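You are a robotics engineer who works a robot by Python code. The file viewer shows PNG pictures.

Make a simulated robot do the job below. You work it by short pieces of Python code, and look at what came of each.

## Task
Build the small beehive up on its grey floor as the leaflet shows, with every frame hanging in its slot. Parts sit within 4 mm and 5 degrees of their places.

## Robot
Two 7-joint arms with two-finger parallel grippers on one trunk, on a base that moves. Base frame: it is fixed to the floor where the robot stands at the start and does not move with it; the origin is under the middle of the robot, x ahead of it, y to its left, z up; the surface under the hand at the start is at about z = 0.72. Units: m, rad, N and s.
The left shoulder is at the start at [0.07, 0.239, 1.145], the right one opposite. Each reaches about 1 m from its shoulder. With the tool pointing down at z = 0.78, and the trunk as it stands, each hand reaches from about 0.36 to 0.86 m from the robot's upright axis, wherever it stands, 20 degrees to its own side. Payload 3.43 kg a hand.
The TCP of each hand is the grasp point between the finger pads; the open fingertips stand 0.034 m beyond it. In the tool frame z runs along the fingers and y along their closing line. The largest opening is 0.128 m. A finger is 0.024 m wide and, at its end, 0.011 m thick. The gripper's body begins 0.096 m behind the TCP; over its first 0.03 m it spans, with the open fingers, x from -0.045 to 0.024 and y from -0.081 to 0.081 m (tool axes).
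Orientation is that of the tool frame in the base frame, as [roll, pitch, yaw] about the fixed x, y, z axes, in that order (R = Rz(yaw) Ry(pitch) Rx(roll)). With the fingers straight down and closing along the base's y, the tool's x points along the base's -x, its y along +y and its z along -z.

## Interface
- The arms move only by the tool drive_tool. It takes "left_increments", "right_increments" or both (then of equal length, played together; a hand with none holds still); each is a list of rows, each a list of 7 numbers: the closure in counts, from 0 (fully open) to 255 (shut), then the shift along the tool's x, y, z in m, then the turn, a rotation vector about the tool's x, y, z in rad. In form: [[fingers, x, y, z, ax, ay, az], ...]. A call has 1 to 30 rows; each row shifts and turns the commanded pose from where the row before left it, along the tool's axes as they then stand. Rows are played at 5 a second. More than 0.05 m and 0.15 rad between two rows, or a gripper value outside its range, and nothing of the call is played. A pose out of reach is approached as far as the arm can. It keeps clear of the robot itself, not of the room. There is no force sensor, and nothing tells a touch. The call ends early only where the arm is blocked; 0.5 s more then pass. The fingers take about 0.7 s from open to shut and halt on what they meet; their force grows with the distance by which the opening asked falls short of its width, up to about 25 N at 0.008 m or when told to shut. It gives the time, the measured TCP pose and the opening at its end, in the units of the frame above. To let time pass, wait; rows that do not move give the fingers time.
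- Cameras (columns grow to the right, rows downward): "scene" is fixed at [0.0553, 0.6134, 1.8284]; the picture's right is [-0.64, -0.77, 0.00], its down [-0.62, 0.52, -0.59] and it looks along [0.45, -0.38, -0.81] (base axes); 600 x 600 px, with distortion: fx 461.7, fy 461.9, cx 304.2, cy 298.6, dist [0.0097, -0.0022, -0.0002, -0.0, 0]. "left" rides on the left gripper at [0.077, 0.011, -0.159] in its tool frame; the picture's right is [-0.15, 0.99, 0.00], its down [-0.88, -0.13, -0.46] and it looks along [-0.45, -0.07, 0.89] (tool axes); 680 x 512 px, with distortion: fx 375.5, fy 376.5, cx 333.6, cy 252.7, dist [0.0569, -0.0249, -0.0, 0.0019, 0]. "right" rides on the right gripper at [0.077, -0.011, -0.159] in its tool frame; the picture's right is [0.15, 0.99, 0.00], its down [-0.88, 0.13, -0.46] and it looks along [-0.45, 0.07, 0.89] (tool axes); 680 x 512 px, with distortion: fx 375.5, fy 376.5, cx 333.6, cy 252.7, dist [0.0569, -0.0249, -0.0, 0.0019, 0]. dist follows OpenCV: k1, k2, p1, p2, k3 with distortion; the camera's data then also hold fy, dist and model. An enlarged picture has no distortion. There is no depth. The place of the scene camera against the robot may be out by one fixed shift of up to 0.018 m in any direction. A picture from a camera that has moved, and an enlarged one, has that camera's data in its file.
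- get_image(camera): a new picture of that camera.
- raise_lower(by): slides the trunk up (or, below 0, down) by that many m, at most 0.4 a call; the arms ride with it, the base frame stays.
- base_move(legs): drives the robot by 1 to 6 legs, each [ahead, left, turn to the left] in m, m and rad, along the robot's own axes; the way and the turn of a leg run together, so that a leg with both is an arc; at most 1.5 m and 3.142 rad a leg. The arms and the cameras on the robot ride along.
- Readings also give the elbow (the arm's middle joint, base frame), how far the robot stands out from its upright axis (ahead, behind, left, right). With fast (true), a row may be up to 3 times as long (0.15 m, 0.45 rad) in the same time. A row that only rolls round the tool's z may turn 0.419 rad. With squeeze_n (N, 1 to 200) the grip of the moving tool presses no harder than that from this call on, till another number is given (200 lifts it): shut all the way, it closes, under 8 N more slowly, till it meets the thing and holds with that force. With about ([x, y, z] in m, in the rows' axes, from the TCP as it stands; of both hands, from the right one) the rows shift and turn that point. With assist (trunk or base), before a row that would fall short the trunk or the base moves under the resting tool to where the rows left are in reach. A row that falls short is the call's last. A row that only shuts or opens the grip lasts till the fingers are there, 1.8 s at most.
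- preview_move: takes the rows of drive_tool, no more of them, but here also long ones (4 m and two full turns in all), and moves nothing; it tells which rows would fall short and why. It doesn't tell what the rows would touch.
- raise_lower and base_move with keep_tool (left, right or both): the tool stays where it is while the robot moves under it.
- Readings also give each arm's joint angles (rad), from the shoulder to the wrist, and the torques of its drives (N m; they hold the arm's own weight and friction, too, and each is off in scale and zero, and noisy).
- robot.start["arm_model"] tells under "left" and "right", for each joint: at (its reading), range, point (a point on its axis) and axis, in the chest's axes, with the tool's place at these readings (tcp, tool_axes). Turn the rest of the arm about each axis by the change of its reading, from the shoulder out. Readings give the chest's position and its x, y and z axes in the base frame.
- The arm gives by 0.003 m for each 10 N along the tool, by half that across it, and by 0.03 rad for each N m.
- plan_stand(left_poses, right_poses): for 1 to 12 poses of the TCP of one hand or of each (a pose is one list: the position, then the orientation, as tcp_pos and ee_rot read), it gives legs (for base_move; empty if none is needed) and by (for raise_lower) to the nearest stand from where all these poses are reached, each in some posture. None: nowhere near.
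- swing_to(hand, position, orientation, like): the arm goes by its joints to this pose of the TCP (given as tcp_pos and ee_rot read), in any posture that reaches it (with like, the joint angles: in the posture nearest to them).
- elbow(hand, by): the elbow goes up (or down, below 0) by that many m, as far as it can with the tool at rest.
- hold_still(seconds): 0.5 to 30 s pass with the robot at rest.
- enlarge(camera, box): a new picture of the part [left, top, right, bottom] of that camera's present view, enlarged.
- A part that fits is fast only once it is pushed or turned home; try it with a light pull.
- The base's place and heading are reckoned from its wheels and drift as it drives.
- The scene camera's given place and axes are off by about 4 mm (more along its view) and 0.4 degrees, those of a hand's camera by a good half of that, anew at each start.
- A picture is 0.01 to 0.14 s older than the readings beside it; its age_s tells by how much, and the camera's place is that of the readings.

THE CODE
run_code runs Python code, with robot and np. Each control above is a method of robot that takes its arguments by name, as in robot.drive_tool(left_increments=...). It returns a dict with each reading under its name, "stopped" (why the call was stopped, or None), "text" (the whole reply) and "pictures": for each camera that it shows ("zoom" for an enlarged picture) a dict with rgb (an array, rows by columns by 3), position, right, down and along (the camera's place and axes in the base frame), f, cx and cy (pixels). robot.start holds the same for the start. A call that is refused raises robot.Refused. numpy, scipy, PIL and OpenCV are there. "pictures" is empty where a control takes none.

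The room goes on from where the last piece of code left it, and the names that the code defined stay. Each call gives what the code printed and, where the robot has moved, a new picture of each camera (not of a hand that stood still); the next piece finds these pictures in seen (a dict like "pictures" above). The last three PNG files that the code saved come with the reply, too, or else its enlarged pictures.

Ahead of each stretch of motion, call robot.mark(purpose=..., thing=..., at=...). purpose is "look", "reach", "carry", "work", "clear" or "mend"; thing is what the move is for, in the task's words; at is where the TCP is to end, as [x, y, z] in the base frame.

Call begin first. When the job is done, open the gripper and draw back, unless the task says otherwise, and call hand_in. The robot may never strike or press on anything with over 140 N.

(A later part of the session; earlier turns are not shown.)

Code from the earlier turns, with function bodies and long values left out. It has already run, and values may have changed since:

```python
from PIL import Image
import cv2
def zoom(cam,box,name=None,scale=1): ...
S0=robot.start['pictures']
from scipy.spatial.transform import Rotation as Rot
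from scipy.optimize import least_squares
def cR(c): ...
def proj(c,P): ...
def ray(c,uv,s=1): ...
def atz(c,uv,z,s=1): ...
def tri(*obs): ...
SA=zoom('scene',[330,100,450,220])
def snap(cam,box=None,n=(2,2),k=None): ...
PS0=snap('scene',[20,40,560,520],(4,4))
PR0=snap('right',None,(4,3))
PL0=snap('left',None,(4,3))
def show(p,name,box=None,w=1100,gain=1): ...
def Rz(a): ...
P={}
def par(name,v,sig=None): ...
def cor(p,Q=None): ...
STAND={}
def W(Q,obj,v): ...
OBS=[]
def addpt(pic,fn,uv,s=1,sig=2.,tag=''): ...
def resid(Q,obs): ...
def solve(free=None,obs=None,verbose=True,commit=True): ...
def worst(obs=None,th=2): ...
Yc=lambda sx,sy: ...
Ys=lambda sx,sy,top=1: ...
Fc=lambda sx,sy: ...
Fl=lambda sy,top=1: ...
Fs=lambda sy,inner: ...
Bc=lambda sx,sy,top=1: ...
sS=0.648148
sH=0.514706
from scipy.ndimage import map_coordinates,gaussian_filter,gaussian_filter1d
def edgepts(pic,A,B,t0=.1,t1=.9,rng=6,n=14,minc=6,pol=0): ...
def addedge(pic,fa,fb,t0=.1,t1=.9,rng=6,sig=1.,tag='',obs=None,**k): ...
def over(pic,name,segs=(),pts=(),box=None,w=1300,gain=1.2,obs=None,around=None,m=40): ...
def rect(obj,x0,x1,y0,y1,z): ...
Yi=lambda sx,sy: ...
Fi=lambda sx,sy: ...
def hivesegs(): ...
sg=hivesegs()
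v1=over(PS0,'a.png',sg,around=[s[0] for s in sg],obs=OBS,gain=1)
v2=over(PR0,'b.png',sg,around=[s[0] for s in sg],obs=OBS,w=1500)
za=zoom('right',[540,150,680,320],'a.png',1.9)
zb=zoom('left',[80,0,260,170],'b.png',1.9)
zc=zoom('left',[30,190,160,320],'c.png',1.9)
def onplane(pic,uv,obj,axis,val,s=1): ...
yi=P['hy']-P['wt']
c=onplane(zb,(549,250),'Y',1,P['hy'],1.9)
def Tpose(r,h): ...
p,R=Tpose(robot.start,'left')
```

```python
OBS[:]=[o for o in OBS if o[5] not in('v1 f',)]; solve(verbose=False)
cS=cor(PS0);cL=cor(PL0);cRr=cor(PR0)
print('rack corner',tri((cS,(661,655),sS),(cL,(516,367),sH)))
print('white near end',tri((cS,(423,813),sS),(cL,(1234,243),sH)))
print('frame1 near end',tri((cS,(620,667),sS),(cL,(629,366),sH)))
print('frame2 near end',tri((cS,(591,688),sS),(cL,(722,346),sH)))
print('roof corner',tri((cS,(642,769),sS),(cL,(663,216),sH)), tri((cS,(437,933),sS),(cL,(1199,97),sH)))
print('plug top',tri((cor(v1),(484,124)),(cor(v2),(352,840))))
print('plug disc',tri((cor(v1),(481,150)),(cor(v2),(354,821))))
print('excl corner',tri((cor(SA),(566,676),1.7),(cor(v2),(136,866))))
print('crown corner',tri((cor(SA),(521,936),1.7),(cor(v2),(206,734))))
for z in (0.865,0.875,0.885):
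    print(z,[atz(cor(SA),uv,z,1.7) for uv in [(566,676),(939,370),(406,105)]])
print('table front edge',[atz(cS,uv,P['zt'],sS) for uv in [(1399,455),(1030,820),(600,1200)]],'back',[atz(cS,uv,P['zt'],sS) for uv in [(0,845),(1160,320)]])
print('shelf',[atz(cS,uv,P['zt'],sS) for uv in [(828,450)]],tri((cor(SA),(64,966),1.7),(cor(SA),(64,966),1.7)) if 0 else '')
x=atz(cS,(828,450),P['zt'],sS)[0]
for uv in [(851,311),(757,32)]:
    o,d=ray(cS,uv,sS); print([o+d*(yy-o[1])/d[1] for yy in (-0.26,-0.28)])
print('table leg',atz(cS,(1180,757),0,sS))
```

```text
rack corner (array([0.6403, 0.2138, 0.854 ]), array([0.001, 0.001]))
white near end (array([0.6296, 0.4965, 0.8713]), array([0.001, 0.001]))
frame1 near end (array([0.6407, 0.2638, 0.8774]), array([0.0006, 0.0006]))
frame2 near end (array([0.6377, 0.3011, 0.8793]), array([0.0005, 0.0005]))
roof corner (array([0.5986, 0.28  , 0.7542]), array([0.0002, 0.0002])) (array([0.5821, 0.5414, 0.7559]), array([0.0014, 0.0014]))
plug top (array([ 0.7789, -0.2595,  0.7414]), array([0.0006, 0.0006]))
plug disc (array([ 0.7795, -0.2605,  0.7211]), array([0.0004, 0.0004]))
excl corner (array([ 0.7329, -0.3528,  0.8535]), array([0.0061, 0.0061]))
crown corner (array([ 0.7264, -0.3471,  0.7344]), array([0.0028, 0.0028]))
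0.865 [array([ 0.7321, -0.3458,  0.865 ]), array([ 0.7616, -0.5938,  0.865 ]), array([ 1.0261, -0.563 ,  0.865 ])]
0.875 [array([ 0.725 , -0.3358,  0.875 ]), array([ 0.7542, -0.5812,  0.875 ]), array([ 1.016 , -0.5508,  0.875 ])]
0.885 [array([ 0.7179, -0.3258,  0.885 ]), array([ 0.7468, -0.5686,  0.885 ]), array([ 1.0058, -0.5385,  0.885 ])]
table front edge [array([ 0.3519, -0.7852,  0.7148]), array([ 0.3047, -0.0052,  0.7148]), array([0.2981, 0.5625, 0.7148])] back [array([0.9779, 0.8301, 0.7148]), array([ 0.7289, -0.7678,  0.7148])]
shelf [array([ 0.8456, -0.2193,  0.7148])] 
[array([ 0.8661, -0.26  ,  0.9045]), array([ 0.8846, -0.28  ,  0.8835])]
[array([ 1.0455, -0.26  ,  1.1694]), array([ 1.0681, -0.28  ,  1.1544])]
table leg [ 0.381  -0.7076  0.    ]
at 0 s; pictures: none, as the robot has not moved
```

```python
for k,v in dict(E_x=.89,E_y=-.465,E_a=.12,Ez=.853,K_x=.76,K_y=.45,K_a=.05).items(): par(k,v)
Ec=lambda sx,sy,ins=0,dz=0:(lambda Q:W(Q,'E',[sx*(Q['hx']-ins),sy*(Q['hy']-ins),Q['Ez']+dz]))
for fn,uv in [(Ec(-1,1),(566,676)),(Ec(-1,-1),(939,370)),(Ec(1,-1),(406,105)),(Ec(-1,1,.018),(556,629)),(Ec(-1,-1,.018),(874,369)),(Ec(1,-1,.018),(414,139))]: addpt(SA,fn,uv,1.7,2,'E')
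solve(['E_x','E_y','E_a','Ez'])
def vline(pic,uv,obj,xy,s=1):
    o,d=ray(cor(pic),uv,s); p=W(P,obj,[*xy,0]); t=((p-o)[:2]@d[:2])/(d[:2]@d[:2]); q=o+t*d; return round(q[2],4),round(np.linalg.norm((q-p)[:2]),4)
hx,hy,sk=P['hx'],P['hy'],P['sk']
for n,uv,o in [('excl wall bottom',(565,692),0),('excl skirt top',(573,709),sk),('excl skirt bot',(563,738),sk),('blue wall bot',(526,890),0),('blue skirt top',(527,905),sk),('blue skirt bot',(523,934),sk),('crown skirt bot',(516,962),sk)]:
    print(n,vline(SA,uv,'E',(-hx-o,hy+o),1.7))
print('wires',vline(SA,(416,167),'E',(hx-.018,-hy+.018),1.7))
print('cleat',onplane(SA,(390,678),'E',1,hy,1.7),onplane(SA,(368,700),'E',1,hy+.015,1.7),onplane(SA,(362,738),'E',1,hy+.015,1.7))
a=over(PS0,'a.png',rect('E',-hx,hx,-hy,hy,P['Ez']),around=[W(P,'E',[sx*.15,sy*.15,z]) for sx in(1,-1) for sy in(1,-1) for z in(.71,.86)],gain=1)
def ortho(pic,z,xr,yr,res=0.0005,name=None,gain=1.2,obj=None,grid=0.05):
    xs=np.arange(xr[1],xr[0],-res); ys=np.arange(yr[1],yr[0],-res)
    Y_,X_=np.meshgrid(ys,xs); G=np.stack([X_,Y_,np.full_like(X_,z)],-1)
    if obj: G=G@Rz(P[obj+'_a']).T+[P[obj+'_x'],P[obj+'_y'],0]
    uv=proj(cor(pic),G).astype(np.float32); im=cv2.remap(pic['rgb'],uv[...,0],uv[...,1],cv2.INTER_LINEAR)
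    if name:
        o=(im*float(gain)).clip(0,255).astype(np.uint8)
        for x in np.arange(np.ceil(xr[0]/grid)*grid,xr[1],grid):
            v=int(round((xr[1]-x)/res)); cv2.line(o,(0,v),(14,v),(255,0,255),1); cv2.putText(o,f'{x:.3f}',(16,v+4),0,.4,(255,0,255),1)
            for y in np.arange(np.ceil(yr[0]/grid)*grid,yr[1],grid): cv2.drawMarker(o,(int(round((yr[1]-y)/res)),v),(255,0,255),0,7,1)
        for y in np.arange(np.ceil(yr[0]/grid)*grid,yr[1],grid):
            u=int(round((yr[1]-y)/res)); cv2.line(o,(u,0),(u,14),(255,0,255),1); cv2.putText(o,f'{y:.3f}',(u-20,26),0,.4,(255,0,255),1)
        Image.fromarray(o).save(name)
    return im
ortho(PS0,0.871,(.58,.92),(.18,.78),0.0004,'b.png',1);ortho(PL0,0.871,(.58,.92),(.18,.78),0.0004,'c.png',1.3);
```

```text
rms 0.57 E_x=0.8904(2.3); E_y=-0.4689(3.2); E_a=0.1190(2.2); Ez=0.8522(2.8)
excl wall bottom (np.float64(0.8441), np.float64(0.001))
excl skirt top (np.float64(0.8444), np.float64(0.0025))
excl skirt bot (np.float64(0.8301), np.float64(0.001))
blue wall bot (np.float64(0.7443), np.float64(0.0018))
blue skirt top (np.float64(0.745), np.float64(0.0007))
blue skirt bot (np.float64(0.7296), np.float64(0.0015))
crown skirt bot (np.float64(0.7142), np.float64(0.001))
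wires (np.float64(0.8396), np.float64(0.0026))
cleat [-0.0588  0.1266  0.8073] [-0.0597  0.1416  0.8062] [-0.0597  0.1416  0.7871]
at 0 s; pictures: a.png, b.png, c.png
```

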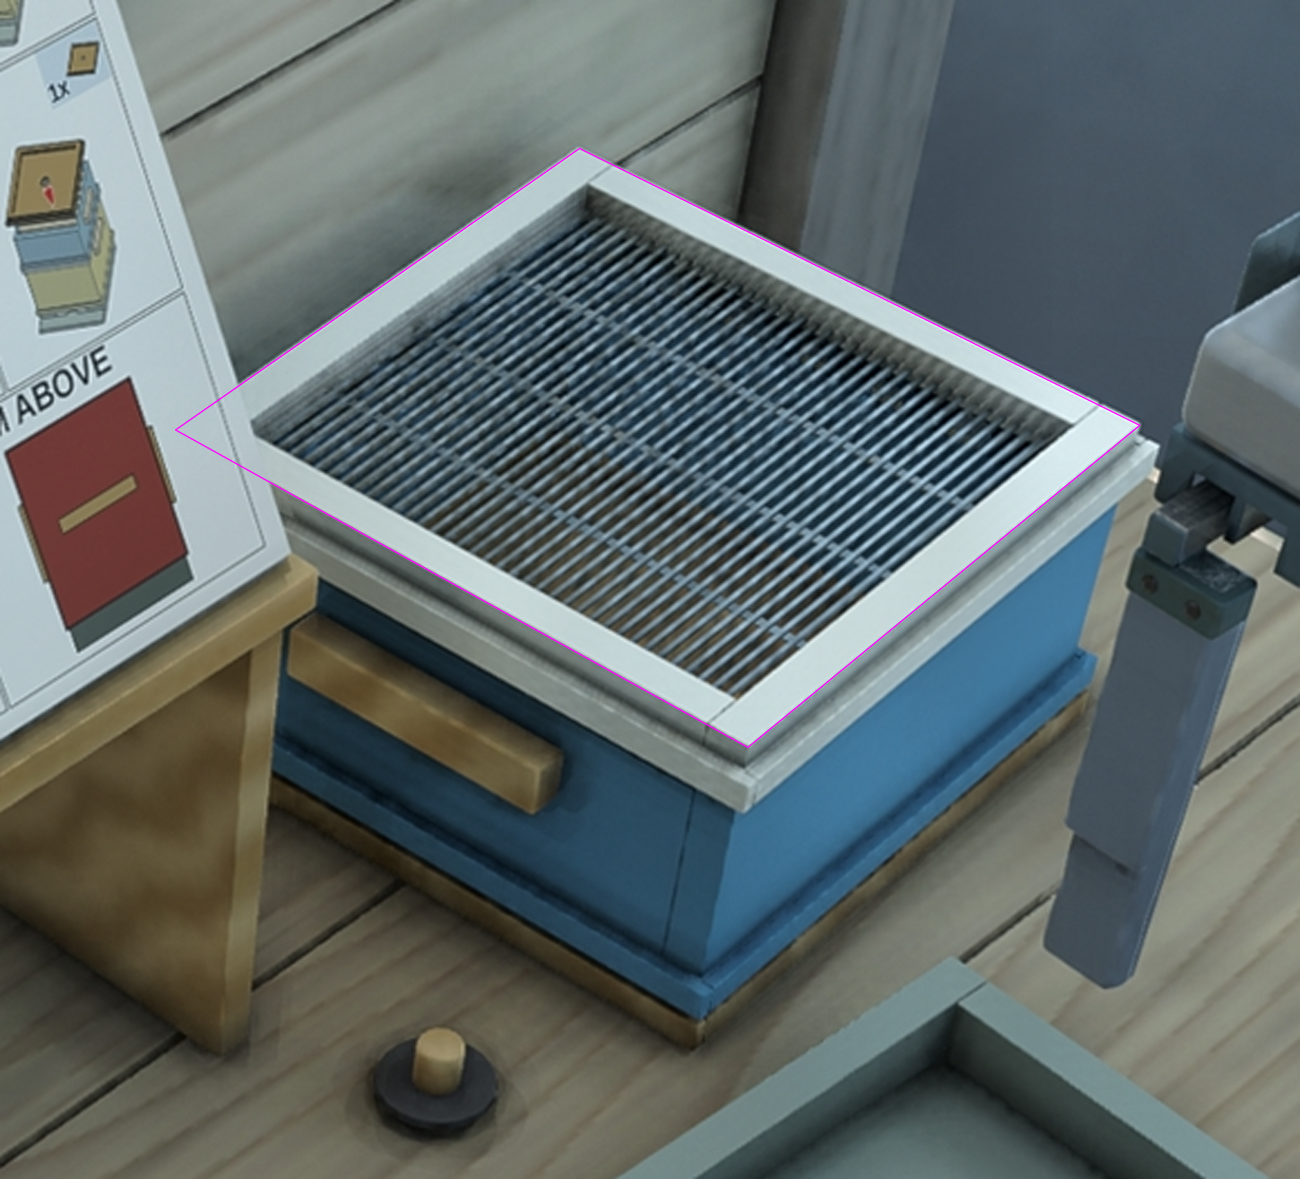

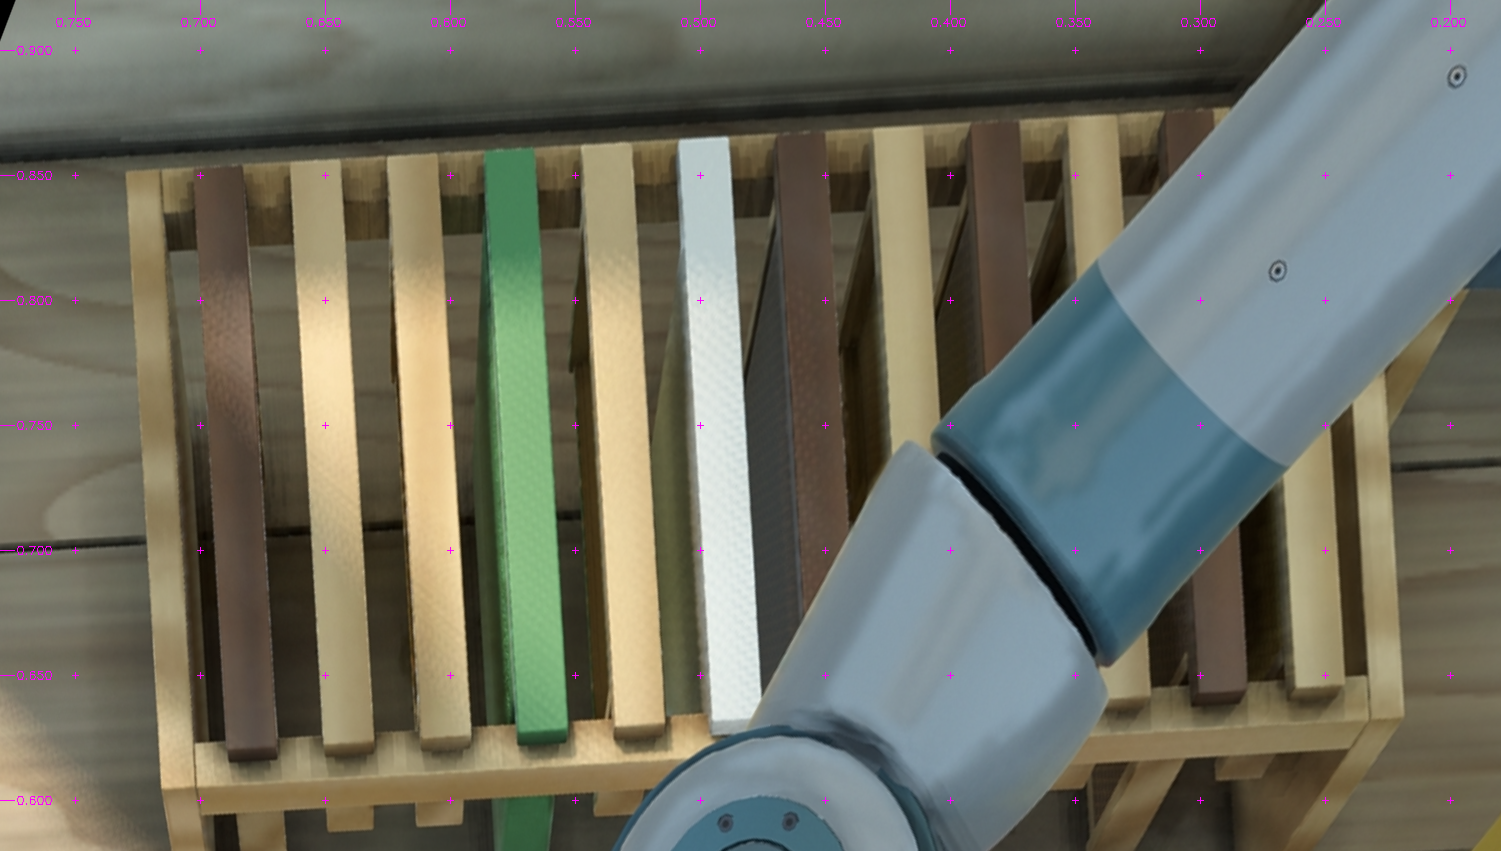

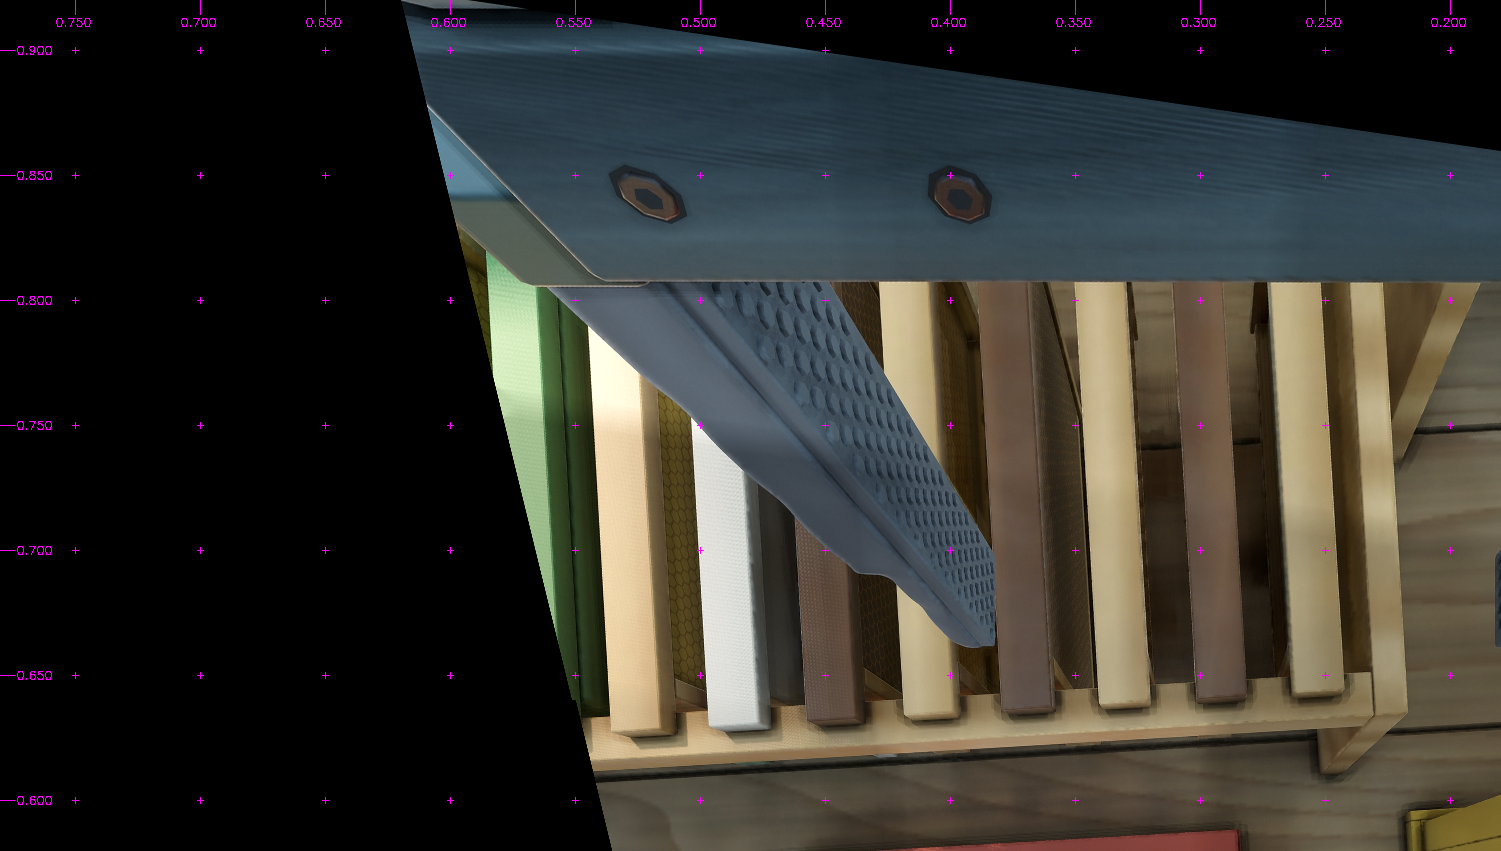

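```python
AM=robot.start['arm_model']
def fk(h,q):
    m=AM[h]; R=np.eye(3); t=np.zeros(3); pts=[];axs=[]
    for i in range(7):
        p=np.array(m['point'][i]);a=np.array(m['axis'][i],float);a/=np.linalg.norm(a)
        pts.append(R@p+t);axs.append(R@a)
        Ri=Rot.from_rotvec(a*(q[i]-m['at'][i])).as_matrix(); t=R@(p-Ri@p)+t; R=R@Ri
    return R@np.array(m['tcp'])+t,R@np.array(m['tool_axes']).T,np.array(pts),np.array(axs)
def Rd(yaw=0): return Rz(yaw)@np.diag([-1.,1,-1])
def ik(h,p,R,base=(0,0,0),cz=1.1444,q0=None,mg=0.05):
    M=Rz(base[2]); pc=M.T@(np.array(p)-[base[0],base[1],cz])-[0.003,0,0]; Rc=M.T@R
    rg=np.array(AM[h]['range']); lo,hi=rg[:,0]+mg,rg[:,1]-mg; q0=np.clip(AM[h]['at'] if q0 is None else q0,lo+1e-3,hi-1e-3)
    def f(q):
        a,b,_,_=fk(h,q); return np.r_[(a-pc)*100,Rot.from_matrix(b@Rc.T).as_rotvec()*20,(q-q0)*0.02]
    r=least_squares(f,q0,bounds=(lo,hi),max_nfev=60); e=np.linalg.norm(r.fun[:6])/100
    el=M@fk(h,r.x)[2][3]+[base[0],base[1],cz]
    return r.x,e,el
pts=fk('left',AM['left']['at'])[2]; print(np.linalg.norm(pts[3]-pts[1]),np.linalg.norm(pts[5]-pts[3]))
print('column',[atz(cor(dict(S0['scene'],cam='scene')),uv,z) for uv in[(457,530),(484,568),(369,520),(371,450)] for z in (0.2,0.3)])
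for base in [(0.1,-0.05,0),(0.1,-0.1,0),(0.13,-0.1,0),(0.08,-0.05,-0.2),(0.08,-0.05,-0.35),(0.05,-0.05,-0.5),(0.12,-0.12,-0.35)]:
  for cz in(1.25,1.32):
    out=[]
    for p,y in [((.737,.686,.893),.055),((.737,.686,1.06),.055),((.76,.26,.893),.055),((.631,-.292,1.11),-np.pi/2),((.631,-.292,.945),-np.pi/2),((.451,-.292,1.11),-np.pi/2),((.451,-.292,.945),-np.pi/2),((.451,-.292,1.18),-np.pi/2),((.876,-.352,.875),.12),((.876,-.352,.76),.12)]:
        q,e,el=ik('left',p,Rd(y),base,cz); out.append(round(e*1000))
    for p,y in [((.904,-.586,.875),.12),((.904,-.586,.76),.12)]:
        q,e,el=ik('right',p,Rd(y),base,cz); out.append(round(e*1000))
    print(base,cz,out)
```

```text
0.4297302176947765 0.3381397640029933
column [array([-0.0748,  0.0826,  0.2   ]), array([-0.0673,  0.1157,  0.3   ]), array([-0.1946,  0.1032,  0.2   ]), array([-0.1798,  0.1351,  0.3   ]), array([0.1276, 0.2758, 0.2   ]), array([0.1226, 0.297 , 0.3   ]), array([0.2819, 0.1106, 0.2   ]), array([0.2675, 0.142 , 0.3   ])]
(0.1, -0.05, 0) 1.25 [0, 0, 0, 0, 0, 0, 0, 0, 102, 121, 60, 71]
(0.1, -0.05, 0) 1.32 [7, 0, 0, 0, 0, 0, 0, 0, 112, 138, 65, 82]
(0.1, -0.1, 0) 1.25 [20, 14, 0, 0, 0, 0, 0, 0, 78, 96, 46, 57]
(0.1, -0.1, 0) 1.32 [29, 14, 0, 0, 0, 0, 0, 0, 88, 113, 52, 70]
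(0.13, -0.1, 0) 1.25 [6, 1, 0, 0, 0, 0, 0, 0, 64, 81, 34, 44]
(0.13, -0.1, 0) 1.32 [15, 0, 0, 0, 0, 0, 0, 0, 73, 98, 39, 55]
(0.08, -0.05, -0.2) 1.25 [0, 0, 0, 0, 0, 0, 0, 0, 68, 88, 89, 102]
(0.08, -0.05, -0.2) 1.32 [3, 0, 0, 0, 0, 0, 0, 0, 79, 107, 95, 116]
(0.08, -0.05, -0.35) 1.25 [0, 0, 0, 0, 0, 0, 0, 0, 44, 63, 108, 123]
(0.08, -0.05, -0.35) 1.32 [0, 0, 0, 0, 0, 0, 0, 0, 54, 82, 115, 138]
(0.05, -0.05, -0.5) 1.25 [0, 0, 0, 0, 0, 0, 0, 0, 35, 54, 147, 165]
(0.05, -0.05, -0.5) 1.32 [9, 0, 0, 0, 0, 0, 0, 0, 45, 73, 156, 182]
(0.12, -0.12, -0.35) 1.25 [5, 0, 0, 0, 0, 0, 0, 0, 0, 15, 70, 84]
(0.12, -0.12, -0.35) 1.32 [15, 0, 0, 0, 0, 0, 0, 0, 6, 33, 77, 98]
at 0 s; pictures: none, as the robot has not moved
```

```python
LAST=robot.start; GW={'left':0.128,'right':0.128}
def Rs(s): return Rot.from_rotvec([s[4],s[5],0]).as_matrix()@Rd(s[3])
def state(h,r=None):
    p,R=Tpose(r or LAST,h); zt_=-R[:,2]; ax=np.cross([0,0,1],zt_); n=np.linalg.norm(ax)
    tv=ax/n*np.arctan2(n,zt_[2]) if n>1e-9 else np.zeros(3)
    R0=Rot.from_rotvec(-tv).as_matrix()@R
    return np.array([*p,np.arctan2(-R0[1,0],-R0[0,0]),tv[0],tv[1],GW[h]])
def cnt(w): return float(np.clip(255*(1-w/0.128),0,255))
def S(p,yaw,w,tx=0,ty=0): return np.array([*p,yaw,tx,ty,w],float)
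def plan(hands,wps,acc=0.018):
    # wps: list of (dict hand->state, step per row, blend radius)
    X=[np.concatenate([state(h) for h in hands])]; V=[];B=[]
    for d,v,b in wps:
        X.append(np.concatenate([d.get(h,X[-1][7*i:7*i+7]) for i,h in enumerate(hands)]));V.append(v);B.append(b)
    def dist(a,b):
        d=(b-a).reshape(-1,7); return max(np.linalg.norm(d[:,:3],axis=1).max(),(np.linalg.norm(d[:,3:6],axis=1)/3.05).max(),1e-6)
    D=[X[0]];DV=[V[0]]
    def line(a,b,v):
        n=max(2,int(dist(a,b)/0.001))
        for t in np.linspace(0,1,n+1)[1:]: D.append(a+(b-a)*t);DV.append(v)
    cur=X[0]
    for i in range(1,len(X)):
        if i<len(X)-1 and B[i-1]>0:
            l0,l1=dist(X[i-1],X[i]),dist(X[i],X[i+1]); r0=min(B[i-1],dist(cur,X[i])*.95); r1=min(B[i-1],l1*(.5 if (i<len(X)-2 and B[i]>0) else .95))
            a=X[i]+(X[i-1]-X[i])*r0/l0; b=X[i]+(X[i+1]-X[i])*r1/l1; line(cur,a,V[i-1])
            for t in np.linspace(0,1,max(6,int((r0+r1)/0.001)))[1:]: D.append((1-t)**2*a+2*t*(1-t)*X[i]+t*t*b);DV.append(V[i-1] if t<.5 else V[i])
            cur=b
        else: line(cur,X[i],V[i-1]);cur=X[i]
    D=np.array(D); ds=np.array([dist(D[i],D[i+1]) for i in range(len(D)-1)]); v=np.array(DV,float); v[0]=min(v[0],.006);v[-1]=min(v[-1],.003)
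    for i in range(1,len(v)): v[i]=min(v[i],np.sqrt(v[i-1]**2+2*acc*ds[i-1]))
    for i in range(len(v)-2,-1,-1): v[i]=min(v[i],np.sqrt(v[i+1]**2+2*acc*ds[i]))
    T=np.r_[0,np.cumsum(ds/((v[1:]+v[:-1])/2))]; n=int(np.ceil(T[-1])); ts=np.linspace(0,T[-1],n+1)
    Z=np.stack([np.interp(ts,T,D[:,k]) for k in range(D.shape[1])],-1); rows={}
    for i,h in enumerate(hands):
        z=Z[:,7*i:7*i+7]; rr=[]
        for a,b in zip(z[:-1],z[1:]):
            Ra=Rs(a); rr.append([cnt(b[6]),*(Ra.T@(b[:3]-a[:3])),*Rot.from_matrix(Ra.T@Rs(b)).as_rotvec()])
        rows[h]=[[float(x) for x in r] for r in rr]
    return rows,Z
def rep(r=None):
    r=r or LAST
    for h in('left','right'): print(h,state(h,r)[:6],'w',r[h+'_grip_width'],'q',np.array(r[h+'_joint angles']).round(2),'el',np.array(r[h+'_elbow']).round(2))
    print('t',r['t'],'base',r['robot x, y, heading'],'chest',r['chest position'],'stopped',r['stopped'])
def play(rows,**k):
    global LAST
    n=len(next(iter(rows.values()))); m=int(np.ceil(n/30)); cut=np.linspace(0,n,m+1).astype(int)
    for a,b in zip(cut[:-1],cut[1:]):
        LAST=robot.drive_tool(**{h+'_increments':r[a:b] for h,r in rows.items()},**k)
        for h,r in rows.items(): GW[h]=0.128*(1-r[b-1][0]/255)
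        if LAST['stopped']: print('STOPPED',LAST['text']); raise RuntimeError('stopped')
    return LAST
def prev(rows):
    n=len(next(iter(rows.values())))
    r=robot.preview_move(**{h+'_increments':v[:30] for h,v in rows.items()}); print(n,'rows;',r['text'][:700])
def go(wps,dry=False,**k):
    hands=[h for h in('left','right') if any(h in w[0] for w in wps)]
    rows,Z=plan(hands,wps)
    if dry: prev(rows); return rows,Z
    play(rows,**k)
    for i,h in enumerate(hands): print(len(Z)-1,'rows',h,'err',(state(h)[:6]-Z[-1,7*i:7*i+6])*1000,'w',LAST[h+'_grip_width'])
def grip(ws,n=1,**k):
    play({h:[[cnt(w),0,0,0,0,0,0]]*n for h,w in ws.items()},**k); print({h:LAST[h+'_grip_width'] for h in ws})
def mark(pu,th,at): robot.mark(purpose=pu,thing=th,at=[float(x) for x in at[:3]])
VM=0.047
pb=W(P,'B',[0,0,P['zt']+0.008+0.034])
w=[({'right':S(pb+[-0.03,-0.02,0.26],P['B_a'],0.07)},VM,0.12),({'right':S(pb+[0,0,0.09],P['B_a'],0.05)},VM,0)]
go(w,dry=True)
mark('reach','entrance block',pb); go(w); rep()
```

```text
12 rows; every row is in reach
12 rows right err [-0.8365  5.3549  0.4698 -1.3903 -1.9336  2.7924] w 0.05
left [ 0.6374  0.2866  1.0152 -0.0016 -0.0006  0.002 ] w 0.1279 q [ 1.43  0.71 -1.04  1.64  1.48 -2.02  0.87] el [0.41 0.5  1.11]
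right [ 0.7475 -0.0477  0.8473  0.1176 -0.0019  0.0028] w 0.05 q [ 1.5   0.17 -1.59  1.02 -1.62  1.5  -2.4 ] el [ 0.5  -0.28  1.11]
t 4.0 base [0.0027, 0.001, 0.001] chest [0.0055, 0.0014, 1.1424] stopped None
at 4 s; pictures: scene, right
```

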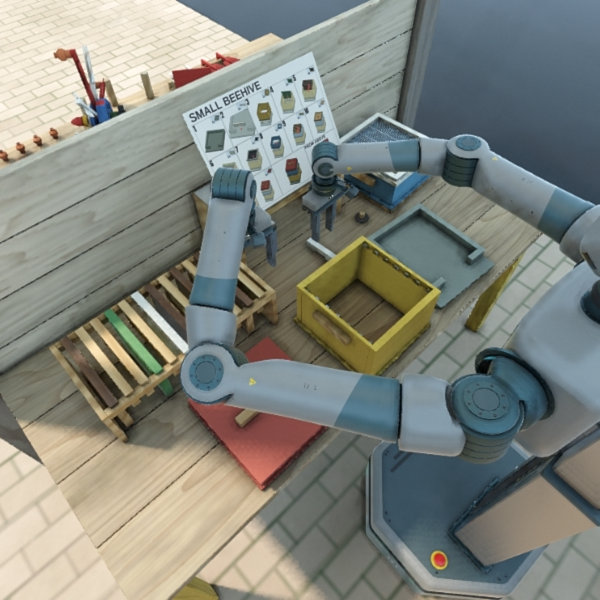

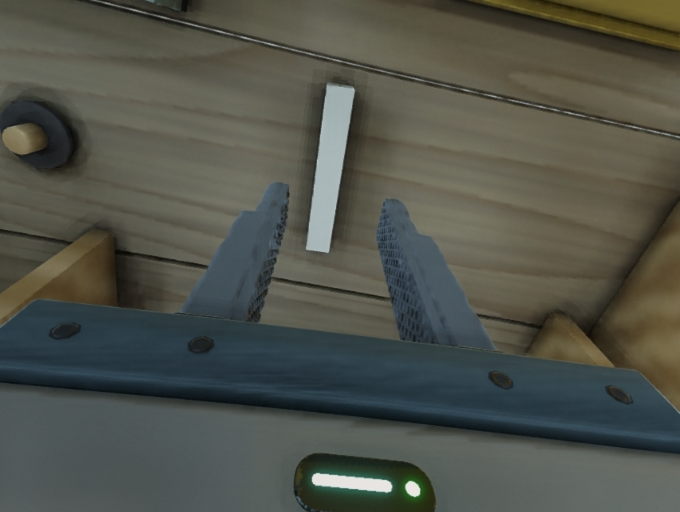

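```python
print(LAST['text'])
CT={'right':np.array([0.077,-0.011,-0.159]),'left':np.array([0.077,0.011,-0.159])}
p,R=Tpose(robot.start,'right'); CTR={}; 
for h in('left','right'):
    p,R=Tpose(robot.start,h); print(h,R.T@(S0[h]['position']-p)); CT[h]=R.T@(S0[h]['position']-p); CTR[h]=cR(S0[h])@R
def toolfrom(pic,h):
    R=CTR[h].T@cR(pic); R=R.T; return pic['position']-R@CT[h],R
print(toolfrom(seen['right'],'right')[0], LAST['pictures'].keys())
def zp(cam,box,name=None,scale=1,stand=None):
    z=zoom(cam,box,name,scale); z['cam']=cam
    if CURST and cam!='scene': z['stand']=CURST
    return z
CURST=None
zb1=zp('right',[220,60,450,280],'a.png',1.8); zp1=zp('right',[0,0,240,200],'b.png',1.8)
print(toolfrom(zb1,'right')[0])
over(zb1,'a.png',rect('B',-P['bl'],P['bl'],-P['bw'],P['bw'],P['zt']+P['bh']),w=1224);
```

```text
t: 4.0
left_tcp_pos: [0.6374, 0.2866, 1.0152]
left_ee_rot: [-3.141, -0.002, 3.14]
left_grip_width: 0.1279
left_joint angles: [1.433, 0.714, -1.038, 1.637, 1.485, -2.016, 0.874]
left_joint torques: [26.62, 0.73, 8.26, 1.5, 0.08, 0.1, -0.11]
left_elbow: [0.4124, 0.4985, 1.1114]
right_tcp_pos: [0.7475, -0.0477, 0.8473]
right_ee_rot: [-3.14, -0.003, -3.024]
right_grip_width: 0.05
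right_joint angles: [1.497, 0.173, -1.593, 1.023, -1.618, 1.503, -2.405]
right_joint torques: [31.51, 1.81, 9.1, 0.82, 0.05, 0.11, 0.11]
right_elbow: [0.4968, -0.2807, 1.1093]
right joints allow a turn about the tool's z of: [5.411, -0.524]
trunk travel left (down, up): [-0.625, 0.315]
robot x, y, heading: [0.0027, 0.001, 0.001]
stands out: [0.802, 0.299, 0.587, 0.355]
chest position: [0.0055, 0.0014, 1.1424]
chest axes: [[1.0, 0.0, -0.005], [0.0, 1.0, -0.001], [0.005, 0.001, 1.0]]
left [ 0.0779  0.0123 -0.1586]
right [ 0.0772 -0.0105 -0.1605]
[ 0.7476 -0.0505  0.8465] dict_keys([])
[ 0.7476 -0.0505  0.8465]
at 4 s; pictures: b.png, a.png
```

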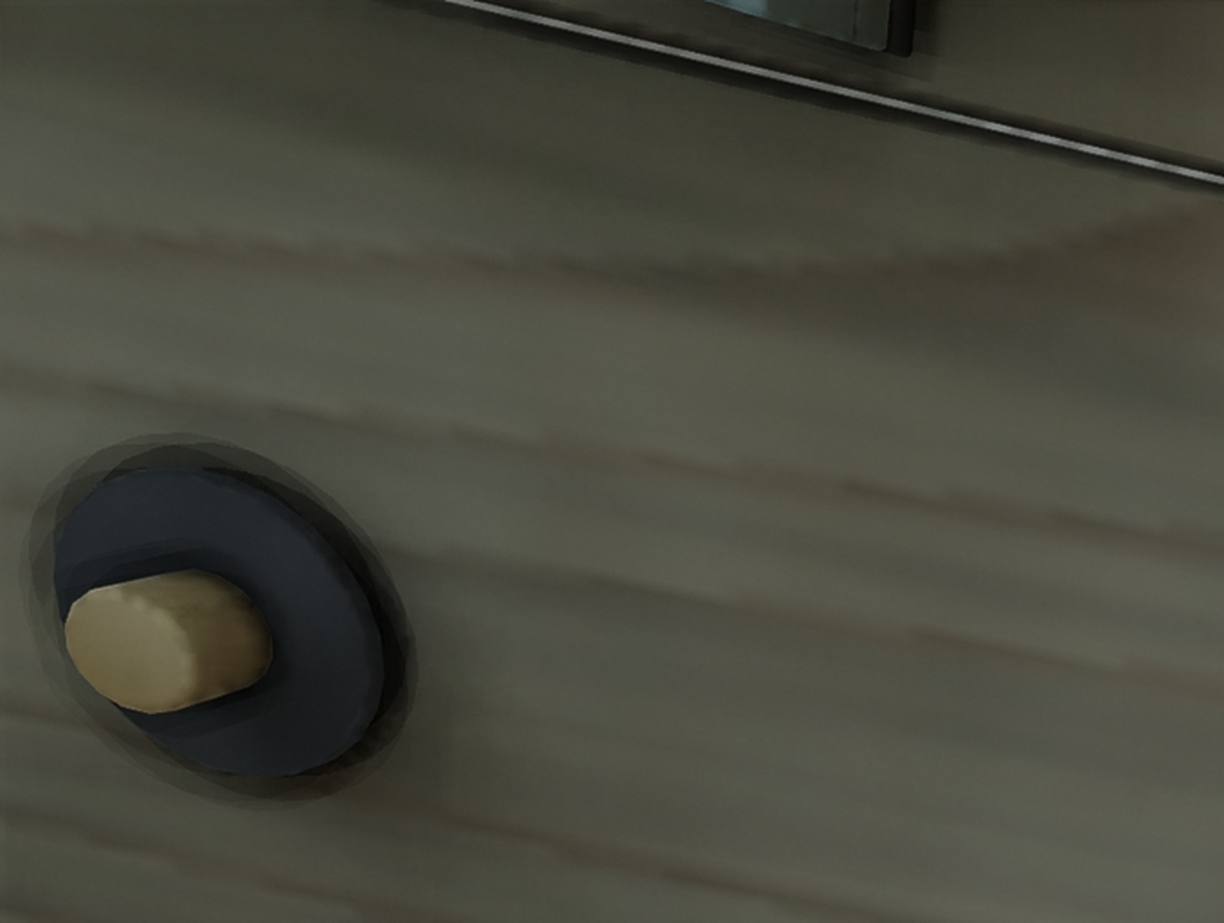

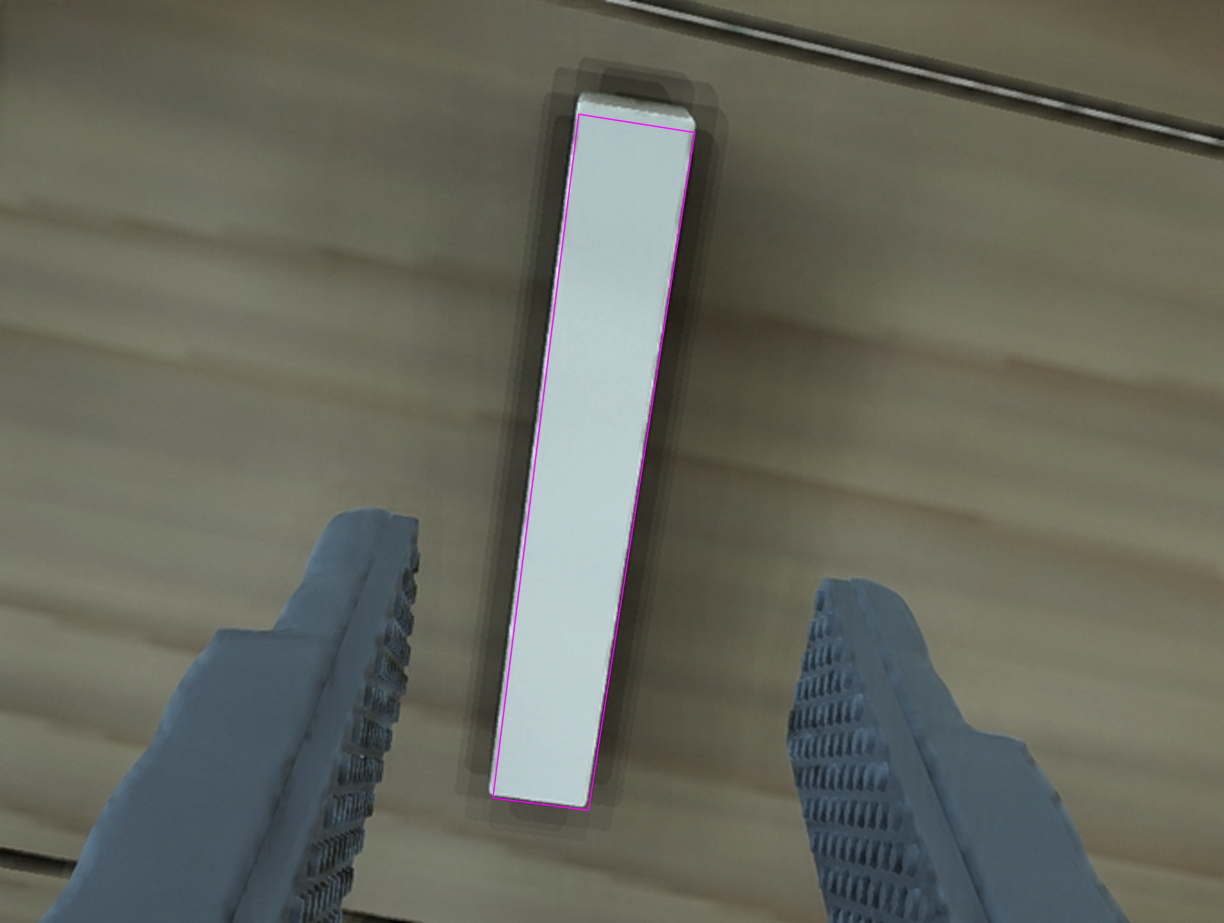

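```python
for h in('left','right'):
    r=robot.get_image(camera=h); print(r.keys(), r['text'][:300]); pic=r['pictures'][h]
    print(h,pic['position'],toolfrom(pic,h)[0],Rot.from_matrix(toolfrom(pic,h)[1]@Tpose(LAST,h)[1].T).as_rotvec()*1000, CTR[h])
    a,b,_,_=fk(h,LAST[h+'_joint angles']); print('fk',np.array(LAST['chest axes']).T@a+LAST['chest position'])
    a,b,_,_=fk(h,robot.start[h+'_joint angles']); print('fk0',np.array(robot.start['chest axes']).T@a+robot.start['chest position'])
```

```text
dict_keys(['stopped', 'text', 'taken', 'pictures']) taken
left [0.5599 0.2991 1.1751] [0.6376 0.2864 1.0164] [-2.5595 -0.1694  2.4664] [[-0.1464  0.9892 -0.0016]
 [-0.8805 -0.131  -0.4555]
 [-0.4508 -0.0653  0.8902]]
fk [0.6324 0.2867 1.0182]
fk0 [0.6329 0.2855 1.0198]
dict_keys(['stopped', 'text', 'taken', 'pictures']) taken
right [ 0.6727 -0.0693  1.0073] [ 0.7476 -0.0505  0.8465] [-0.6823  0.6661 -3.5737] [[ 0.1485  0.9889 -0.    ]
 [-0.88    0.1321 -0.4563]
 [-0.4512  0.0678  0.8898]]
fk [ 0.743  -0.0493  0.8497]
fk0 [ 0.4689 -0.2203  1.105 ]
at 4 s; pictures: none, as the robot has not moved
```

```python
CT={'right':np.array([0.077,-0.0113,-0.159]),'left':np.array([0.077,0.0113,-0.159])}
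def _o(M): U,_,V=np.linalg.svd(np.array(M)); return U@V
CTR={'right':_o([[0.148,0.989,0],[-0.8802,0.1317,-0.456],[-0.451,0.0675,0.890]]),'left':_o([[-0.148,0.989,0],[-0.8802,-0.1317,-0.456],[-0.451,-0.0675,0.890]])}
CAMP={}; LOG={'left':[],'right':[]}
def sync(hands=('left','right')):
    for h in hands:
        pic=robot.get_image(camera=h)['pictures'][h]; pic['cam']=h
        if CURST: pic['stand']=CURST
        CAMP[h]=pic; p,R=Tpose(LAST,h); pc,Rc=toolfrom(pic,h)
        LOG[h].append(np.r_[Rc.T@(p-pc),Rot.from_matrix(Rc.T@R).as_rotvec(),pc,Rot.from_matrix(Rc@Rd(0).T).as_rotvec()])
def toolw(h,pic=None,Q=None):
    # tool pose in the room's frame (base drift corrected)
    Q=Q or P; pic=pic or CAMP[h]; p,R=toolfrom(pic,h); s=pic.get('stand')
    if s:
        M=Rz(Q[s+'_a']); p=STAND[s]+M@(p-STAND[s])+[Q[s+'_x'],Q[s+'_y'],0]; R=M@R
    return p,R
def state(h,r=None):
    p,R=toolw(h); zt_=-R[:,2]; ax=np.cross([0,0,1],zt_); n=np.linalg.norm(ax)
    tv=ax/n*np.arctan2(n,zt_[2]) if n>1e-9 else np.zeros(3)
    R0=Rot.from_rotvec(-tv).as_matrix()@R
    return np.array([*p,np.arctan2(-R0[1,0],-R0[0,0]),tv[0],tv[1],GW[h]])
def go(wps,dry=False,**k):
    hands=[h for h in('left','right') if any(h in w[0] for w in wps)]
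    rows,Z=plan(hands,wps)
    if dry: prev(rows); return rows,Z
    try: play(rows,**k)
    finally: sync(hands)
    for i,h in enumerate(hands): print(len(Z)-1,'rows',h,'err',((state(h)[:6]-Z[-1,7*i:7*i+6])*1000).round(1),'w',LAST[h+'_grip_width'])
sync()
def TP(pic,h,v): 
    p,R=toolfrom(pic,h); q=p+R@np.array(v,float); return q
par('fgx',0,0.0007); par('fgw',0.0113,0.001); par('fgz',0.034,0.0007); par('fgy',0.0,0.0007)
def fing(pic,h,w,sx,sy): 
    p,R=toolfrom(pic,h); return lambda Q:p+R@np.array([Q['fgx']+sx*Q['fgw'],sy*(w/2+Q['fgy']),Q['fgz']])
for pic,h,L in[(PR0,'right',[((443,358),1,-1),((443,441),-1,-1),((934,431),1,1),((911,509),-1,1)]),(PL0,'left',[((451,440),1,-1),((472,514),-1,-1),((929,374),1,1),((931,455),-1,1)])]:
    for uv,sx,sy in L: addpt(pic,fing(pic,h,0.128,sx,sy),uv,sH,2,'finger')
addpt(zb1,fing(zb1,'right',0.05,1,-1),(418,518),1.8,4,'finger'); addpt(zb1,fing(zb1,'right',0.05,1,1),(822,579),1.8,4,'finger')
for a,b,t in[(Bc(1,-1),Bc(-1,-1),'l'),(Bc(1,1),Bc(-1,1),'r'),(Bc(1,-1),Bc(1,1),'far')]: addedge(zb1,a,b,.15,.85,6,1.5,t)
addpt(zb1,Bc(-1,-1),(578,110),1.8,4);addpt(zb1,Bc(-1,1),(695,128),1.8,4)
solve(); worst()
print(state('right'))
```

```text
rms 0.58 scene_tx=0.0001(2.0); scene_rx=0.0090(1.4); scene_ty=0.0079(1.9); scene_ry=-0.0050(1.5); scene_tz=-0.0075(2.2); scene_rz=-0.0043(1.3); left_tx=-0.0011(0.5); left_rx=0.0001(1.5); left_ty=0.0010(0.8); left_ry=-0.0007(1.8); left_tz=-0.0022(1.3); left_rz=0.0066(1.5); right_tx=-0.0007(0.3); right_rx=0.0039(1.4); right_ty=0.0024(0.7); right_ry=-0.0017(0.9); right_tz=0.0027(1.4); right_rz=0.0023(1.2); zt=0.7161(1.7); Y_x=0.4813(0.8); Y_y=0.0344(0.3); Y_a=0.0652(1.2); hx=0.1343(0.2); hy=0.1263(0.2); Yh=0.1665(0.9); F_x=0.5437(1.0); F_y=-0.2926(0.5); F_a=-0.0022(1.3); fx=0.1346(0.4); fy=0.1266(0.4); Fh=0.0490(1.2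); Fb=0.0202(1.4); Fl=0.0452(0.3); wt=0.0179(0.1); gap=0.0607(0.3); B_x=0.7503(0.9); B_y=-0.0535(0.3); B_a=0.1213(2.7); bl=0.0588(0.2); bw=0.0090(0.1); bh=0.0256(0.7); sk=0.0069(0.4); skh=0.0119(1.4); wr=0.0085(0.4); skd=0.0067(1.2); E_x=0.8920(2.7); E_y=-0.4669(3.5); E_a=0.1213(2.6); Ez=0.8547(3.5); K_x=0.7600(1000.0); K_y=0.4500(1000.0); K_a=0.0500(1000.0); fgx=0.0001(0.6); fgw=0.0115(0.2); fgz=0.0341(0.7); fgy=0.0002(0.4)
left zb sk [ 2.2 -1.4]
[ 0.7474 -0.0497  0.848   0.1145 -0.0025  0.0032  0.05  ]
at 4 s; pictures: none, as the robot has not moved
```

```python
pb=W(P,'B',[0,0,P['zt']+0.008+0.034])
mark('reach','entrance block',pb)
go([({'right':S(pb+[0,0,0.04],P['B_a'],0.04)},0.035,0.02),({'right':S(pb,P['B_a'],0.036)},0.02,0)])
grip({'right':0.0}); sync(['right']); print(state('right'))
zb2=zp('right',[190,20,490,330],'a.png',1.8)
```

```text
5 rows right err [ 0.8 -0.4  0.5  4.8  2.1 -7.2] w 0.0357
{'right': 0.0171}
[ 0.7509 -0.0552  0.7592  0.1252 -0.0001 -0.0068  0.    ]
at 6 s; pictures: scene, right, a.png
```

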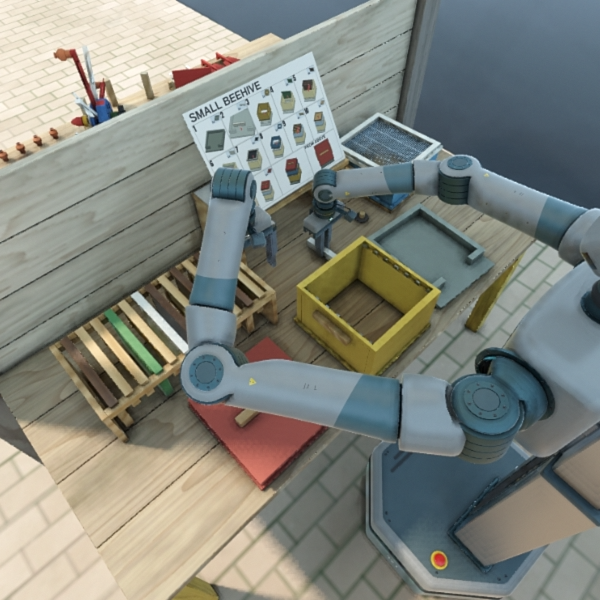

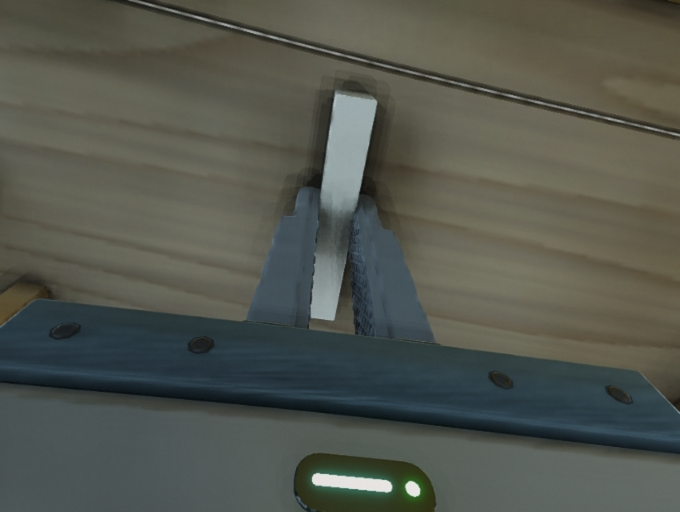

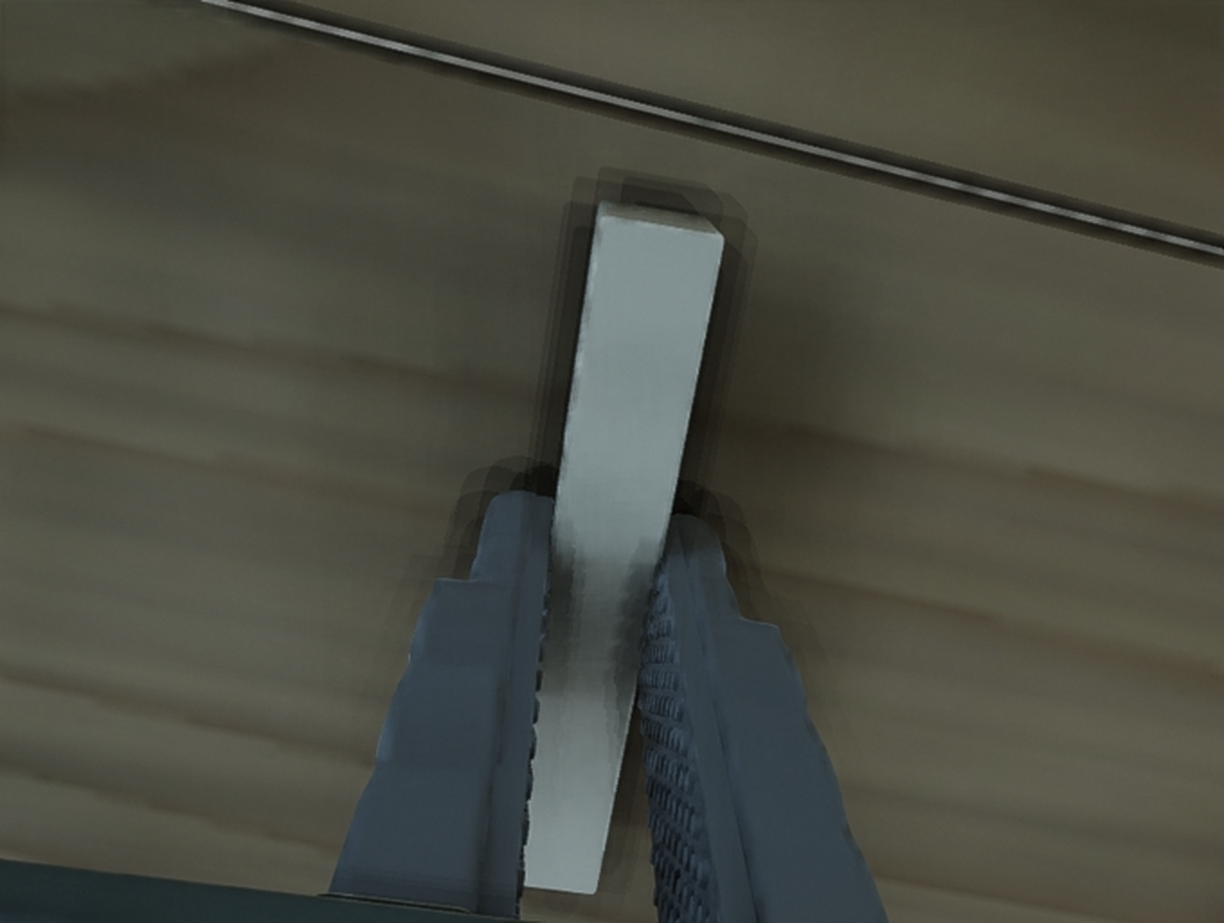

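```python
print((np.array(LOG['right'])*1000).round(1))
s0=state('right')
pe=W(P,'F',[-P['fx']+0.009,0,P['zt']+P['Fb']+0.042]); ya=P['F_a']-np.pi/2
w=[({'right':S(s0[:3]+[-0.005,0,0.11],s0[3]-0.1,0)},VM,0.07),({'right':S([0.67,-0.24,0.875],-0.6,0)},VM,0.1),({'right':S(pe+[0.02,0,0.09],ya+0.05,0)},VM,0.05),({'right':S(pe+[0,0,0.042],ya,0)},0.03,0)]
go(w,dry=True)
mark('carry','entrance block',pe); go(w); rep()
zb3=zp('right',[170,0,510,340],'a.png',1.8)
```

```text
[[ -0.3   1.9   0.7  -0.5  -0.4  -3.1 747.4 -49.7 848.   -2.3   3.3 114.5]
 [  1.    0.4   1.3   0.6   0.4  -0.5 751.1 -53.9 758.6   1.6  -7.3 126.1]
 [  1.5   0.4   0.7  -1.6   0.7  -2.4 750.9 -55.2 759.2  -0.5  -6.8 125.2]]
16 rows; every row is in reach
16 rows right err [-0.2 -0.   0.7  3.9  3.7  1.6] w 0.0171
left [ 0.6366  0.2878  1.016   0.0025 -0.0015  0.0021] w 0.1279 q [ 1.42  0.72 -1.04  1.64  1.48 -2.01  0.87] el [0.41 0.5  1.12]
right [ 0.4179 -0.2924  0.821  -1.5691  0.0037  0.0016] w 0.0171 q [ 1.35  1.09 -1.62  2.37 -1.82  1.47 -0.29] el [ 0.29 -0.6   1.1 ]
t 10.6 base [0.0027, 0.001, 0.001] chest [0.0047, -0.0005, 1.1493] stopped None
at 11 s; pictures: scene, right, a.png
```

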